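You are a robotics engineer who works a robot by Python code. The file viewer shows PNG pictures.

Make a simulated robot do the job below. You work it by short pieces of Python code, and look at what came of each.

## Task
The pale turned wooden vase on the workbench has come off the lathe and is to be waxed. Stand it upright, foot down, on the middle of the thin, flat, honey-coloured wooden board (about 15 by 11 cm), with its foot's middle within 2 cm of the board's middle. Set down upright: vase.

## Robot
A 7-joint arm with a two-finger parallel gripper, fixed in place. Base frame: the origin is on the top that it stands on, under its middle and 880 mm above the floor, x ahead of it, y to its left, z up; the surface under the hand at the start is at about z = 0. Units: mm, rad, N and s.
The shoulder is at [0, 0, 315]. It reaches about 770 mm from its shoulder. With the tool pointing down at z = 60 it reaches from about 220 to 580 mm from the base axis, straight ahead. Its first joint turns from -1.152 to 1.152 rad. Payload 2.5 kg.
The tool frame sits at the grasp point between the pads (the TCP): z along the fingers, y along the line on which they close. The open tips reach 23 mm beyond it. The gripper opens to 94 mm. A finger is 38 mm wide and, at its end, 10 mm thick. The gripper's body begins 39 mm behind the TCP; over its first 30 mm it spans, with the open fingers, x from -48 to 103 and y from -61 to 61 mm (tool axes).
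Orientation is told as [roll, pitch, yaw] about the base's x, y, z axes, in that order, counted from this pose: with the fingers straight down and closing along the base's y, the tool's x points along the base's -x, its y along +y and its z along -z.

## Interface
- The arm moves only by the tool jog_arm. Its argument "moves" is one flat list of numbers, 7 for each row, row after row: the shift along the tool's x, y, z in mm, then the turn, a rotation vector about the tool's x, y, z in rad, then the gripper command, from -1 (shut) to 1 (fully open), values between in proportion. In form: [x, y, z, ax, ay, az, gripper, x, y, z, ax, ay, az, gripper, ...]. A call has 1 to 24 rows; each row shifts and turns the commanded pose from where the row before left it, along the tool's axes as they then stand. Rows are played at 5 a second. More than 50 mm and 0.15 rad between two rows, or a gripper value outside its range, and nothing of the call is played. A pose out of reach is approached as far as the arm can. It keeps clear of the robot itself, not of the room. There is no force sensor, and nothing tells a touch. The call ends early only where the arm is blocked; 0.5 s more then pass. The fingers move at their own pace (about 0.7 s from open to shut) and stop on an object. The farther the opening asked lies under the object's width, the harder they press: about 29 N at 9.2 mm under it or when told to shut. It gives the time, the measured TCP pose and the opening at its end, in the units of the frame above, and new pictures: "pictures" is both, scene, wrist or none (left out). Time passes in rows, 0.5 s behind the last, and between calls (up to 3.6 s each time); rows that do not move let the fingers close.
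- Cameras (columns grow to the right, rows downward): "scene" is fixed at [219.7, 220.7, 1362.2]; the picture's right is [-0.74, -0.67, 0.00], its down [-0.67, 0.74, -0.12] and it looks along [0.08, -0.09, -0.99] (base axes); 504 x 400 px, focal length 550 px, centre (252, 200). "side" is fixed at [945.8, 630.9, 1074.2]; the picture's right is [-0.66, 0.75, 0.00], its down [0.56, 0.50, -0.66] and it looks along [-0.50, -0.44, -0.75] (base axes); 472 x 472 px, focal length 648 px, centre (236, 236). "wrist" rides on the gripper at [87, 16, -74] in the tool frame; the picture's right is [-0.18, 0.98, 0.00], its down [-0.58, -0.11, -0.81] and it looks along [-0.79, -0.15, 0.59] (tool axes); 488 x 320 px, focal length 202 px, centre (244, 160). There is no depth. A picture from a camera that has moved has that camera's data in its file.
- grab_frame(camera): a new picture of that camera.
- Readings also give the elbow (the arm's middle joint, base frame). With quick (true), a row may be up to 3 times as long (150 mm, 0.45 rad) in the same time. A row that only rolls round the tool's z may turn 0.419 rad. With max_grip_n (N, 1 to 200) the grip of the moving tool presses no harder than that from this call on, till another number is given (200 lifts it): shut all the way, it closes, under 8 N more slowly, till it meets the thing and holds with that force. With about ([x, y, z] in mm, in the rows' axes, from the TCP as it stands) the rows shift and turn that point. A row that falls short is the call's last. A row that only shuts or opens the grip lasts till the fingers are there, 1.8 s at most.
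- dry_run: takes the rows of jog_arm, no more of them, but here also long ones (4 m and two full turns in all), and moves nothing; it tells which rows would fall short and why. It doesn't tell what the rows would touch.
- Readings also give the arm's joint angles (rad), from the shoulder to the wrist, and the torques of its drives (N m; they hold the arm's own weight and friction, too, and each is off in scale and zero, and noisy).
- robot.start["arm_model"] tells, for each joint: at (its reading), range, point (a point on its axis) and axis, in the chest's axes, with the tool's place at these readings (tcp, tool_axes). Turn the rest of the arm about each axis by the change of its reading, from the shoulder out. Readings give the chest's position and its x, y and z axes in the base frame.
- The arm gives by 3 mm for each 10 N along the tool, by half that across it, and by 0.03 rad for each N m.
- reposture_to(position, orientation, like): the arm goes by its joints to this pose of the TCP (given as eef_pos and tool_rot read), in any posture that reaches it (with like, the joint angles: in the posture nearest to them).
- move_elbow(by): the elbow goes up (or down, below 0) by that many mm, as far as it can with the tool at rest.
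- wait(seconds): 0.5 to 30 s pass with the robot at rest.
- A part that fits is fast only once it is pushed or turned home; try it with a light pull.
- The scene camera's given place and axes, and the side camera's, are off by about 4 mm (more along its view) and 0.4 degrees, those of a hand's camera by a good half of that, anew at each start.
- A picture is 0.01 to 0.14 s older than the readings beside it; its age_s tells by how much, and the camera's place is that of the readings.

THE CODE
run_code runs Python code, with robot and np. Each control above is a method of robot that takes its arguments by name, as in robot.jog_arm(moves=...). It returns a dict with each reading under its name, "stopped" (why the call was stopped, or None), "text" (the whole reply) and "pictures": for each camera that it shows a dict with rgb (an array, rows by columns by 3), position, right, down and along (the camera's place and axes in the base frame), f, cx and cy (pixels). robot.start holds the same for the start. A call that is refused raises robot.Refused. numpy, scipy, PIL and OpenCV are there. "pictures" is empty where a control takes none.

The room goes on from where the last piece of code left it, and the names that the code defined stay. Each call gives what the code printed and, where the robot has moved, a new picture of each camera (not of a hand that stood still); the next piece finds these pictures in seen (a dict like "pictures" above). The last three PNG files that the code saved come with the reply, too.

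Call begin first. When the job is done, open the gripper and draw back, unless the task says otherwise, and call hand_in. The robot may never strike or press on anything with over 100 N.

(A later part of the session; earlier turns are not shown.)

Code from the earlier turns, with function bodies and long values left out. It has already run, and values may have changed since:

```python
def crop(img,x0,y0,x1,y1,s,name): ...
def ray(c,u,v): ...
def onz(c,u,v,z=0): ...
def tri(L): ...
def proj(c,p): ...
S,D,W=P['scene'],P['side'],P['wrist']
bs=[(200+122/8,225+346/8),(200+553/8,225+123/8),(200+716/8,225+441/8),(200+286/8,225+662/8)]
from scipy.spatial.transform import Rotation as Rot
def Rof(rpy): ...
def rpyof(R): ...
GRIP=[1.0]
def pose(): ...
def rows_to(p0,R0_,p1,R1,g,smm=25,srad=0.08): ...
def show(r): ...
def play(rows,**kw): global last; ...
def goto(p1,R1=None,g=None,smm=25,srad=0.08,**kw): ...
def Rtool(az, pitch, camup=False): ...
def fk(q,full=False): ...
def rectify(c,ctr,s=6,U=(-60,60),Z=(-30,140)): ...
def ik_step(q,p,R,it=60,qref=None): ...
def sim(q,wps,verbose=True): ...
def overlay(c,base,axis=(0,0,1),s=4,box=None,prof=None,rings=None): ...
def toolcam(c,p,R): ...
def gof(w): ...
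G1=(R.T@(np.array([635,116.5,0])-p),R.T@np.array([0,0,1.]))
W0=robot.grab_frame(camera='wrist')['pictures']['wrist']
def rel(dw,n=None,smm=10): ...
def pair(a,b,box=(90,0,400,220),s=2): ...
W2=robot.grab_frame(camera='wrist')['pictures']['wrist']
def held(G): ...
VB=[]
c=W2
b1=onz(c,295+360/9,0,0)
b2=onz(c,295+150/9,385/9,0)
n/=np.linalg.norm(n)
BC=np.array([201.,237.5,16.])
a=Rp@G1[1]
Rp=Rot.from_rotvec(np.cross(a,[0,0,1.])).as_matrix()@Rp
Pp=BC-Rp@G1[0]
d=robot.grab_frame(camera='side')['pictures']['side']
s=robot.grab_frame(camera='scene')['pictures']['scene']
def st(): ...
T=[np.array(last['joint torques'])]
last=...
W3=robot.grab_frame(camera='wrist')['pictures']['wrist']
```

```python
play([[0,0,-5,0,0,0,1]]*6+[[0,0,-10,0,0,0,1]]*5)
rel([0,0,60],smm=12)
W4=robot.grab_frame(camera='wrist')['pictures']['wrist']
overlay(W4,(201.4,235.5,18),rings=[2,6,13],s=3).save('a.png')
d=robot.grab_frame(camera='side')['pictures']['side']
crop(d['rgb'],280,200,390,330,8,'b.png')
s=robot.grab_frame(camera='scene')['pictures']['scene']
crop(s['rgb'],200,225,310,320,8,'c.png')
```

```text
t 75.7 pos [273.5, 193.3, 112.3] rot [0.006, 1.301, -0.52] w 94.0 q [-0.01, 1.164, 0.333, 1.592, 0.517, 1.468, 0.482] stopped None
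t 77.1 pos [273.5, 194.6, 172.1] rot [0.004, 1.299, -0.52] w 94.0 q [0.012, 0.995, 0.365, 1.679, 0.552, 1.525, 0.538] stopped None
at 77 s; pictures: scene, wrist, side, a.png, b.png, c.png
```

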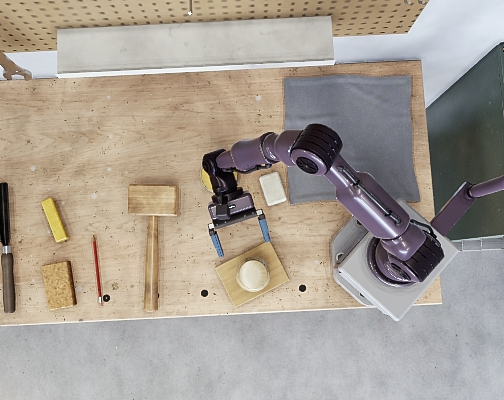

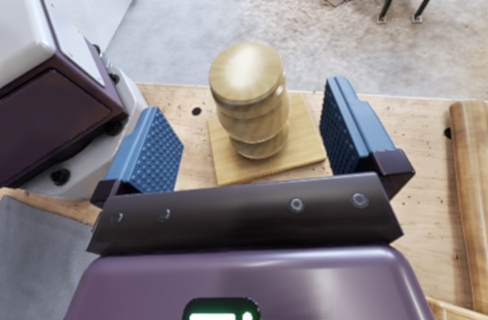

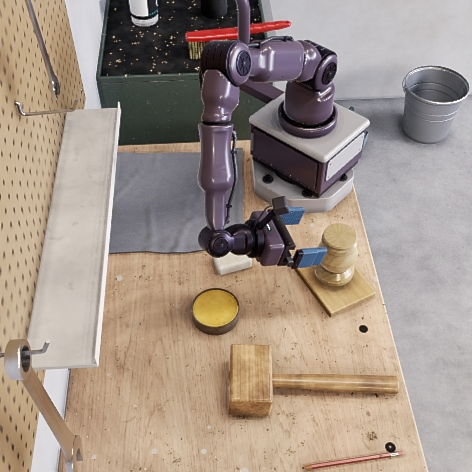

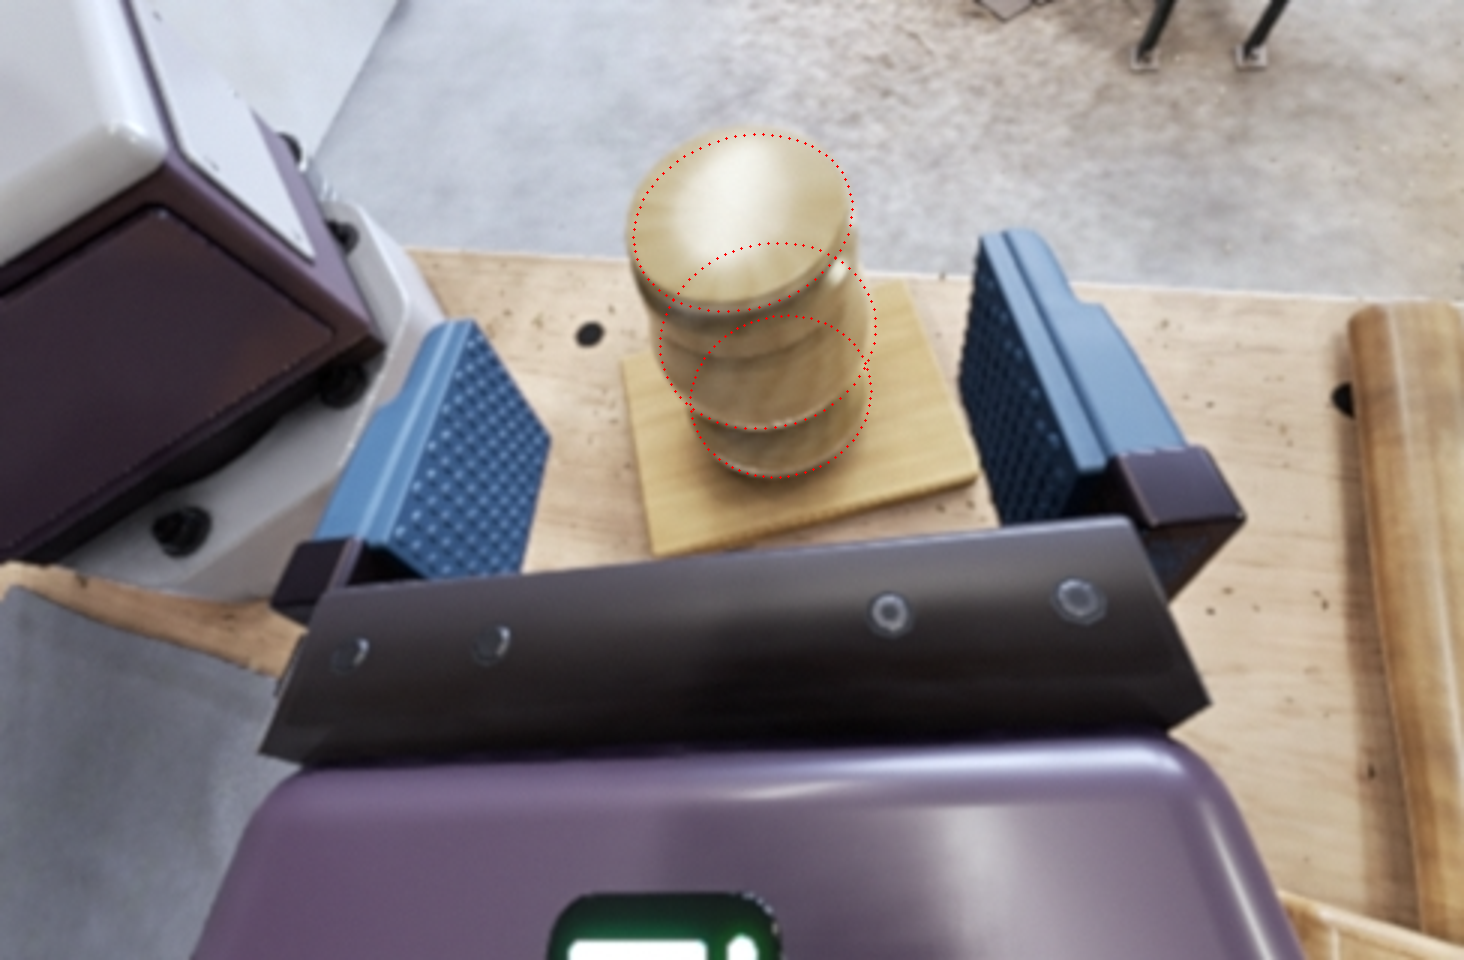

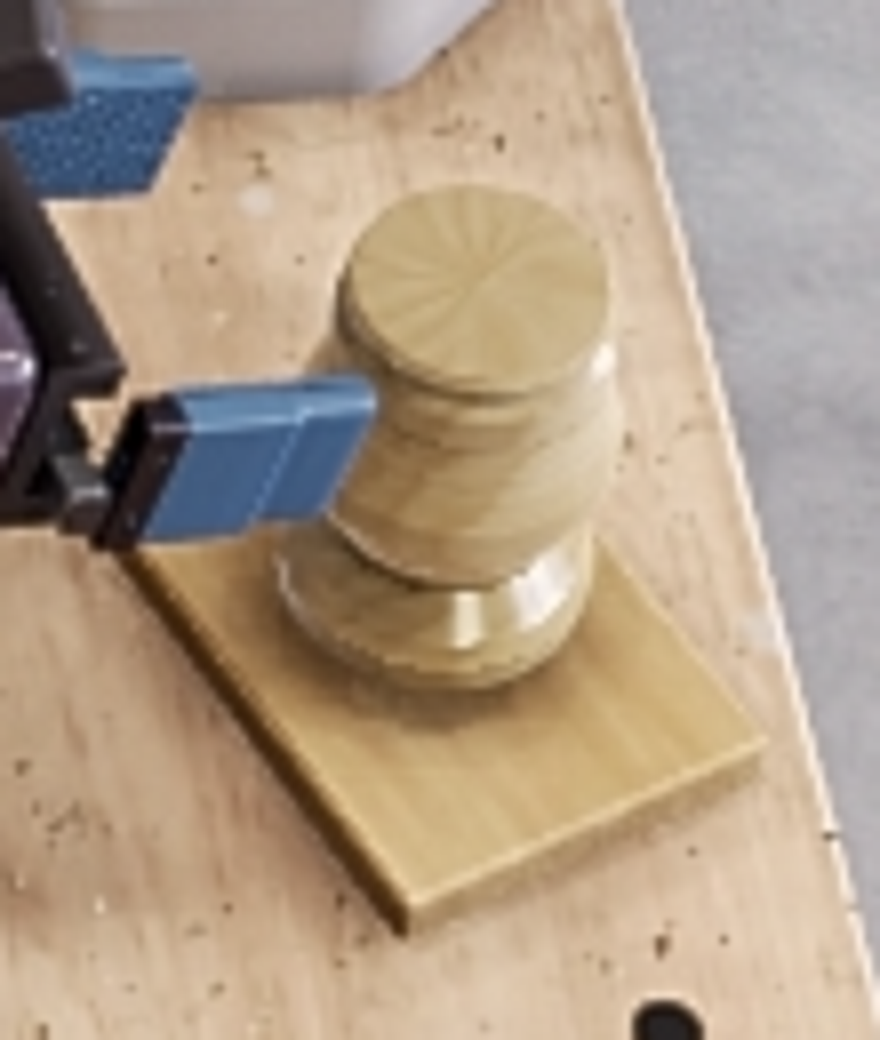

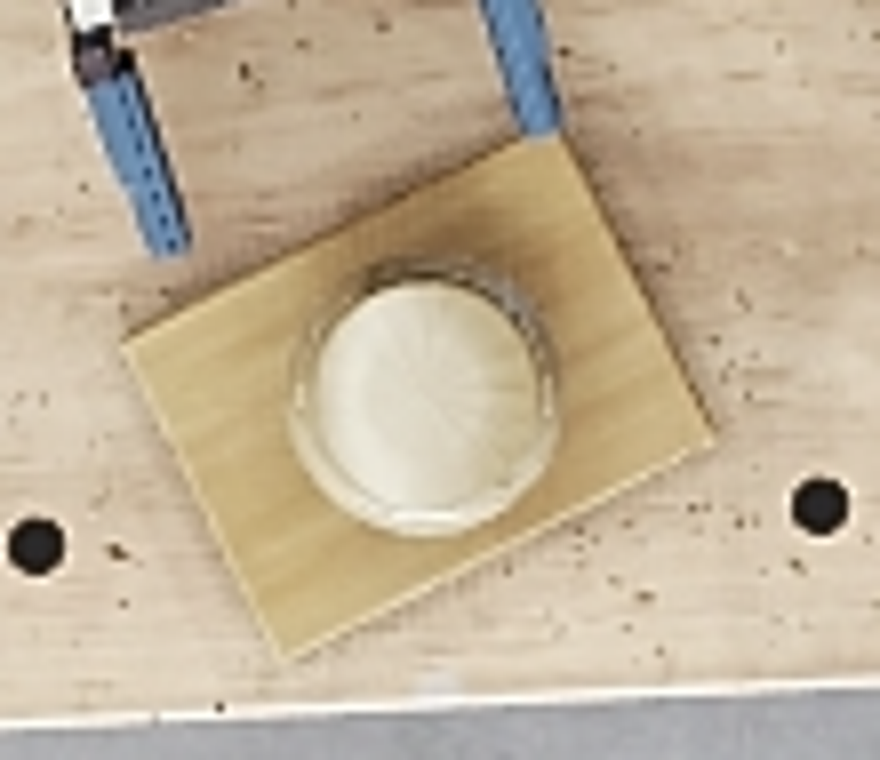

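```python
u=np.array([np.cos(np.radians(150)),np.sin(np.radians(150)),0]);C=np.array([201.4,235.5,0])
wps4=[([330,165,210],Rtool(150,50,True)),([360,150,210],Rtool(150,90,True)),([360,150,210],Rtool(240,90,True)),([360,150,210],Rtool(150,90)),(C-u*150+[0,0,150],Rtool(150,62)),(C-u*100+[0,0,72],Rtool(150,62))]
q=sim(last['joint angles'],wps4)
for p1,R1 in wps4[:5]:
    goto(p1,R1,smm=15,srad=0.08)
    assert not last['stopped']
print(last['elbow'])
```

```text
[330. 165. 210.] q [-0.27  0.67 -0.02  1.69  0.49  1.36  0.53] err 0.000 lim 0.43 elbow [200.  54. 533.] wrist [425. 110. 341.]
[360. 150. 210.] q [-0.42  0.46 -0.03  1.89  0.02  0.79  0.9 ] err 0.000 lim 0.67 elbow [144.  64. 572.] wrist [360. 150. 381.]
[360. 150. 210.] q [-0.35  0.46  0.05  1.89 -0.03  0.79 -0.63] err 0.000 lim 0.67 elbow [147.  56. 572.] wrist [360. 150. 381.]
[360. 150. 210.] q [-0.35  0.46  0.05  1.89 -0.03  0.79 -2.2 ] err 0.000 lim 0.67 elbow [147.  56. 572.] wrist [360. 150. 381.]
[331.304 160.5   150.   ] q [-0.27  0.71  0.02  1.79  0.39  1.03 -2.6 ] err 0.000 lim 0.41 elbow [208.  59. 524.] wrist [401. 120. 301.]
[288.003 185.5    72.   ] q [-0.37  0.86  0.02  1.89  0.53  0.78 -2.69] err 0.000 lim 0.31 elbow [229.  90. 489.] wrist [358. 145. 223.]
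t 79.1 pos [329.2, 163.1, 210.1] rot [0.007, 0.7, -0.516] w 94.0 q [-0.061, 0.682, 0.251, 1.688, 0.351, 1.307, 0.635] stopped None
t 81.4 pos [361.2, 149.6, 210.9] rot [-0.004, 0.0, -0.525] w 94.0 q [-0.346, 0.463, 0.063, 1.885, -0.042, 0.799, 0.953] stopped None
t 85.9 pos [358.7, 152.0, 211.1] rot [-0.001, -0.002, 1.046] w 94.0 q [-0.072, 0.483, 0.403, 1.894, -0.257, 0.812, -0.435] stopped None
t 90.3 pos [360.7, 150.6, 208.2] rot [-0.001, -0.001, 2.614] w 94.0 q [0.225, 0.59, 0.78, 1.894, -0.534, 0.876, -1.789] stopped None
t 92.2 pos [331.9, 159.8, 151.3] rot [0.005, -0.496, 2.62] w 94.0 q [0.342, 0.934, 0.857, 1.78, -0.323, 1.021, -2.023] stopped None
[245.0, -65.4, 480.4]
at 92 s; pictures: scene, wrist, side
```

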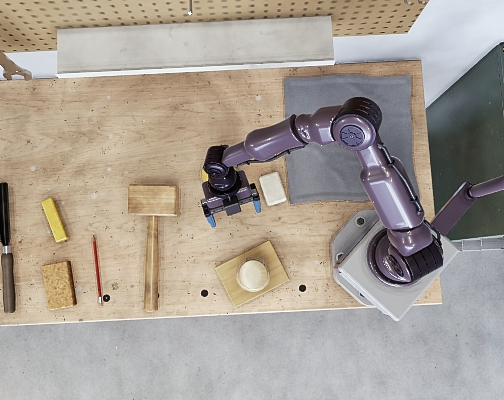

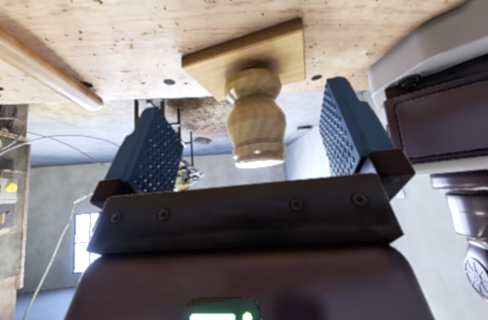

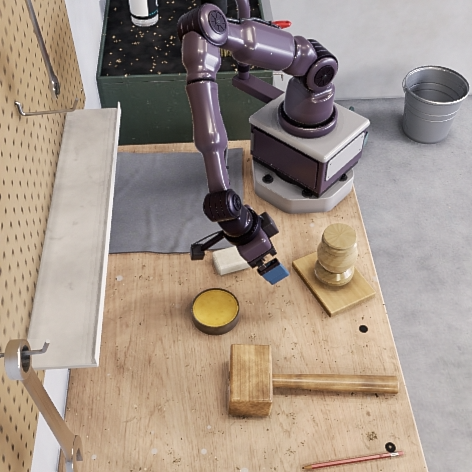

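```python
goto(C-u*105+[0,0,75],Rtool(150,55),smm=10,srad=0.04)
print(last['elbow'])
W5=robot.grab_frame(camera='wrist')['pictures']['wrist'];print(W5['position'])
rectify(W5,(201.4,235.5),s=6,U=(-80,80),Z=(-10,160)).save('a.png')
```

```text
t 94.4 pos [291.5, 181.5, 72.9] rot [-0.006, -0.609, 2.622] w 94.0 q [0.278, 1.134, 0.787, 1.822, -0.356, 0.85, -2.021] stopped None
[272.9, -59.4, 426.0]
[380.5 110.4  83.8]
at 94 s; pictures: scene, wrist, side, a.png
```

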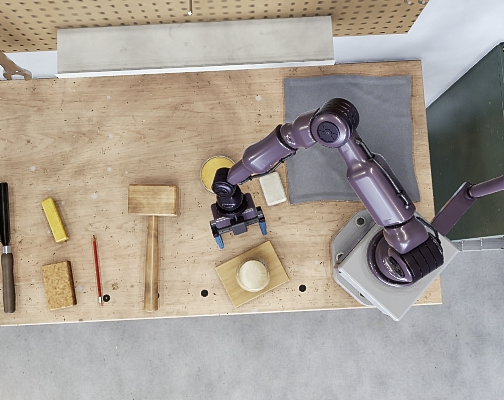

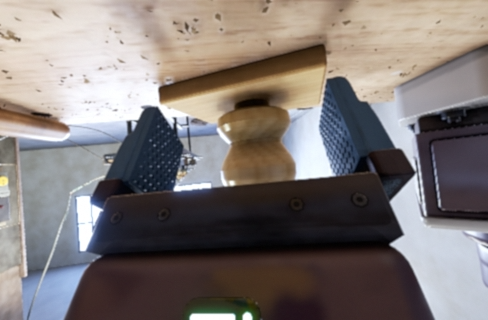

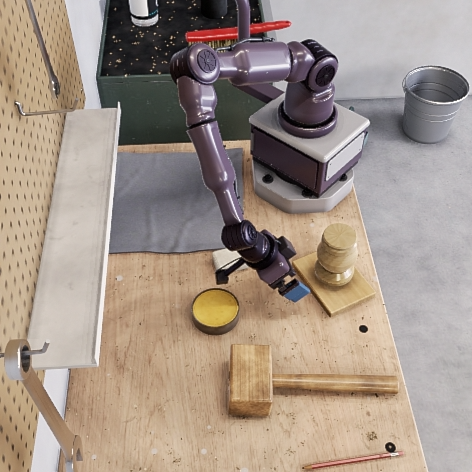

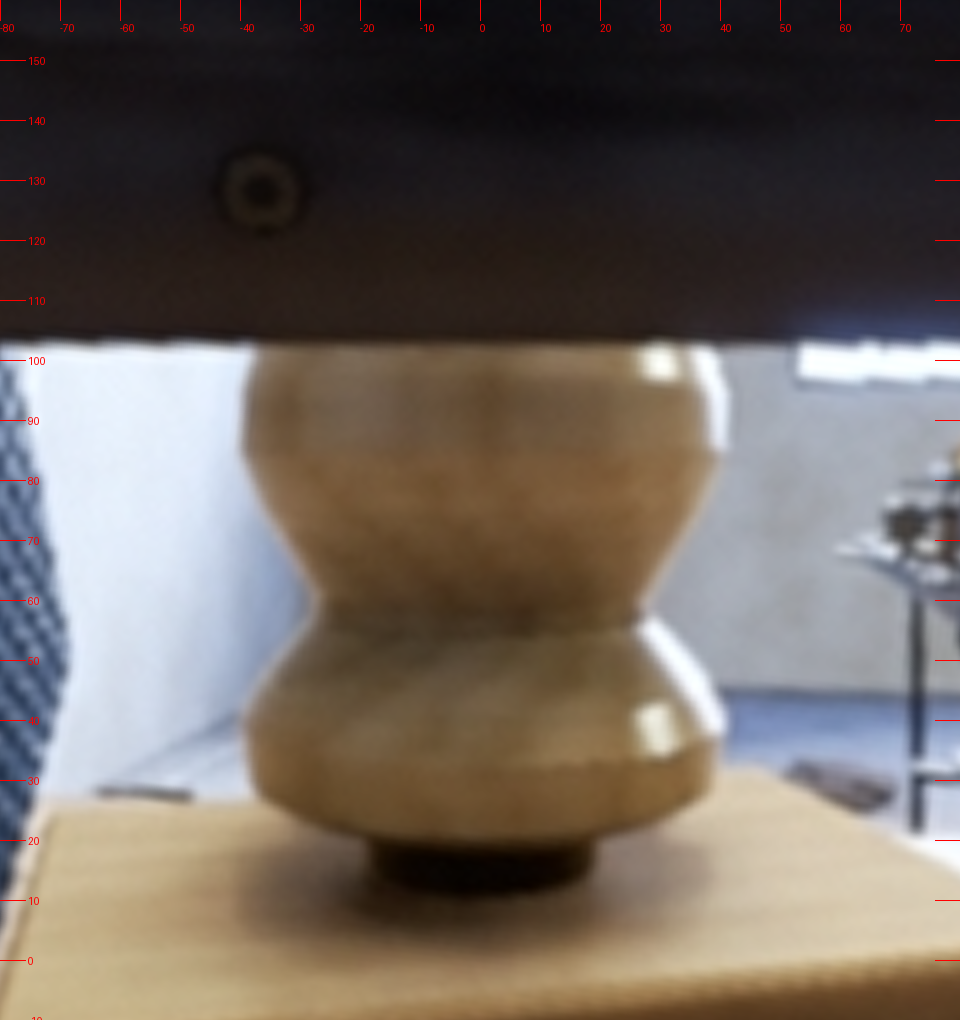

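```python
goto(C-u*150+[0,0,170],Rtool(150,62),smm=12,srad=0.05)
goto([400,110,260],Rtool(120,90),smm=15,srad=0.06)
last=robot.wait(seconds=3)
s=robot.grab_frame(camera='scene')['pictures']['scene'];d=robot.grab_frame(camera='side')['pictures']['side']
pair(S,s,(0,40,440,340),2).save('a.png');pair(D,d,(80,140,420,472),2).save('b.png')
bc=np.mean([onz(s,*uv,18) for uv in bs],0);vt=onz(s,200+427/8,225+396/8,18+125)
print('board middle',bc,'vase axis',vt,'offset',np.linalg.norm((bc-vt)[:2]))
crop(s['rgb'],200,225,310,320,8,'c.png')
```

```text
t 96.7 pos [330.8, 161.8, 171.3] rot [0.003, -0.489, 2.613] w 94.0 q [0.356, 0.883, 0.892, 1.787, -0.298, 1.054, -2.004] stopped None
t 99.5 pos [401.4, 110.1, 259.9] rot [-0.004, 0.004, 2.098] w 94.0 q [0.271, 0.529, 0.71, 1.73, -0.398, 1.028, -1.517] stopped None
board middle [203.71  236.784  18.   ] vase axis [202.947 234.719 143.   ] offset 2.2022366104534385
at 102 s; pictures: scene, wrist, side, a.png, b.png, c.png
```

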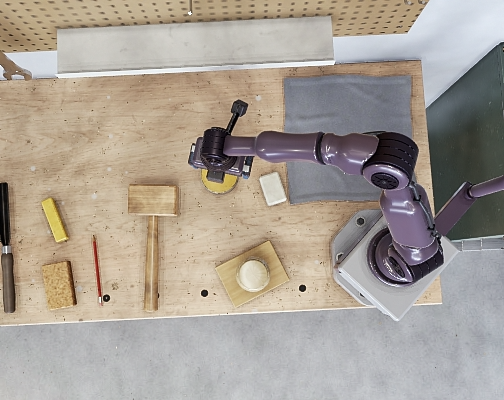

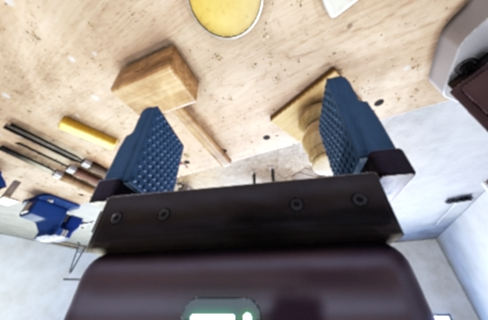

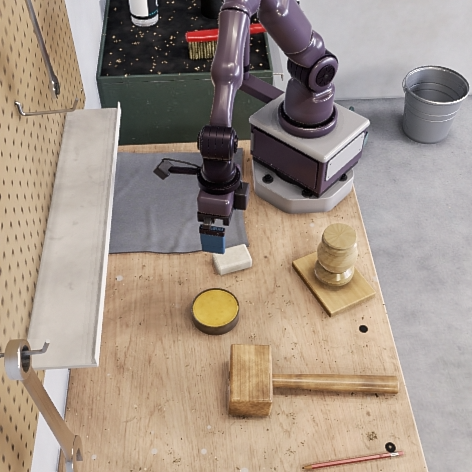

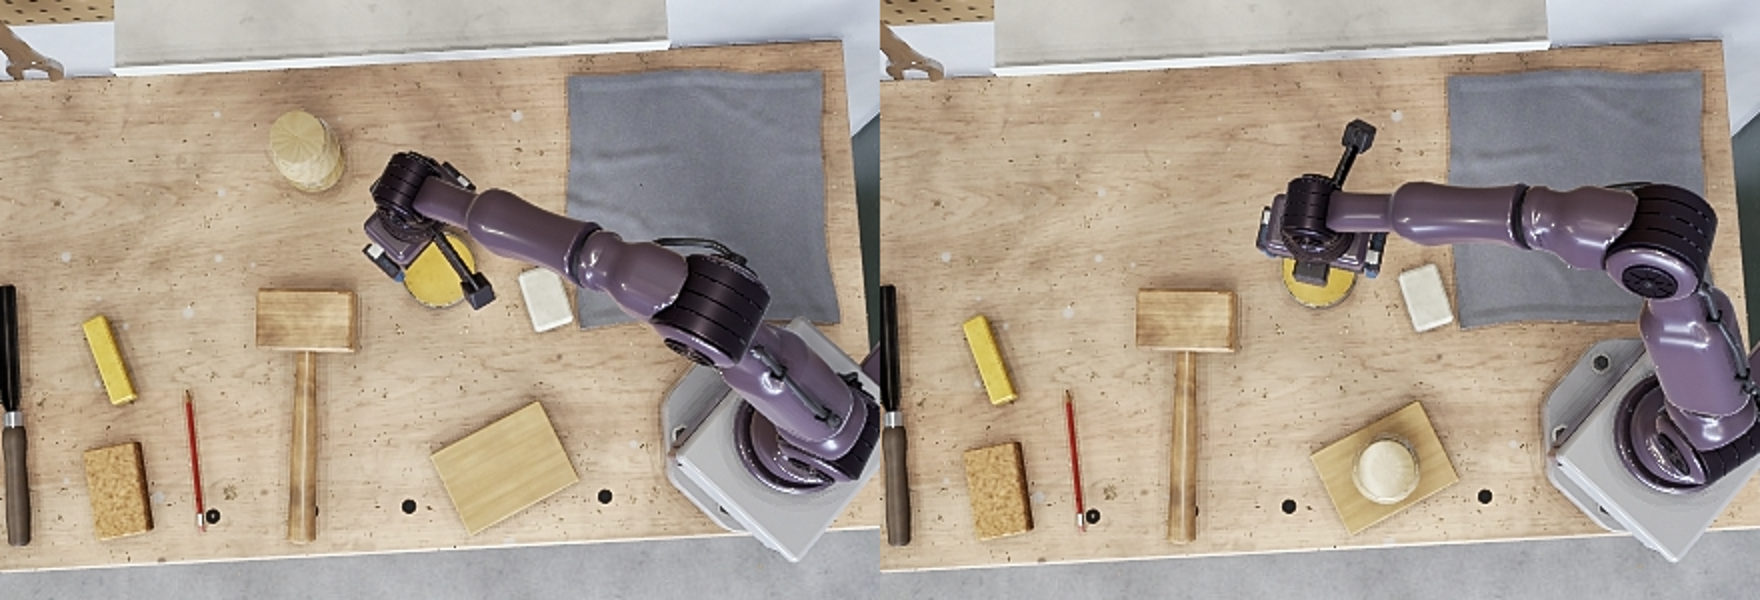

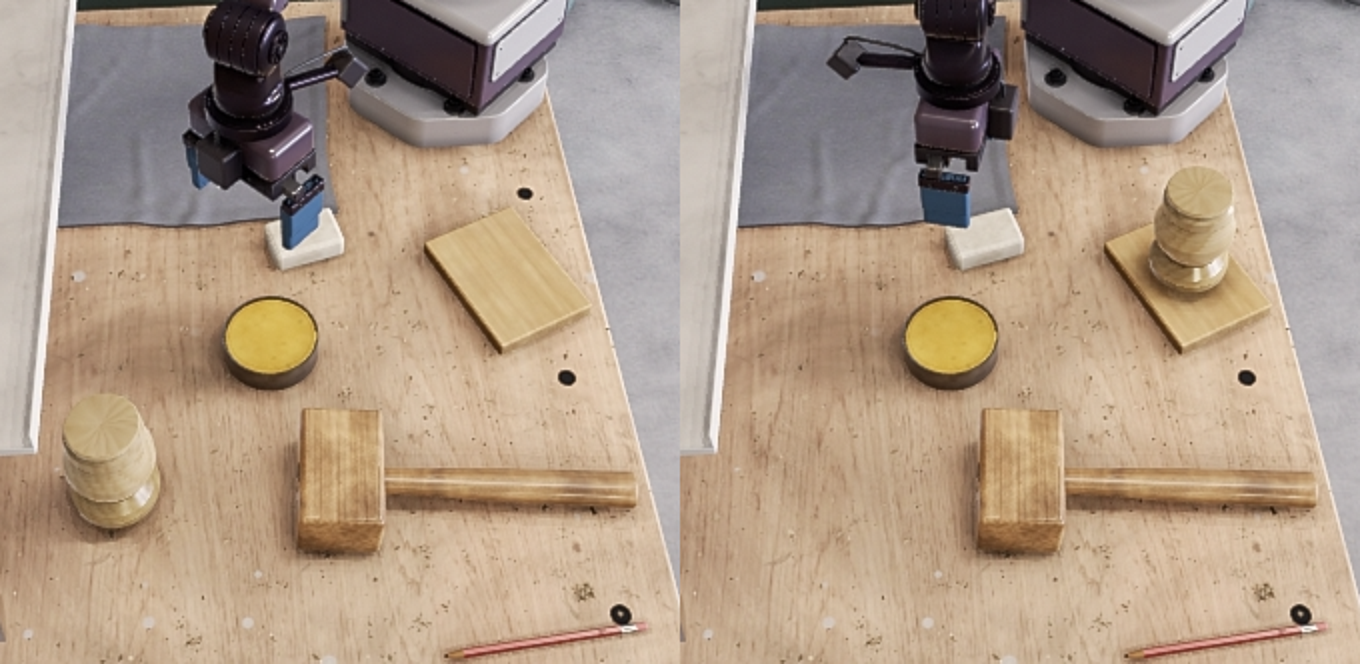

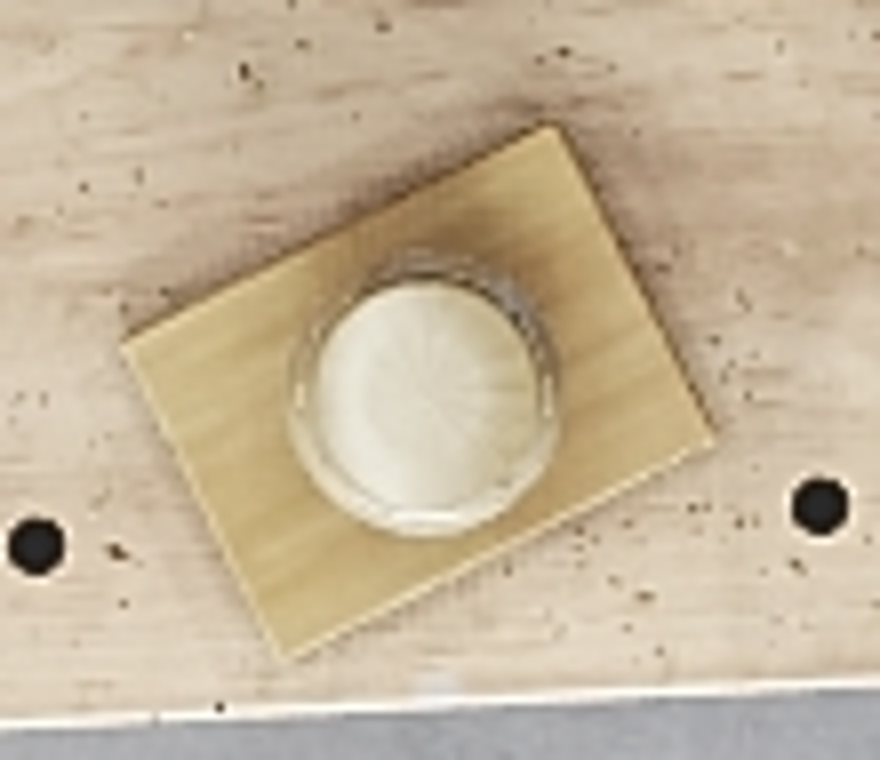

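Request:
hand_in()

```text
Handed in.
```

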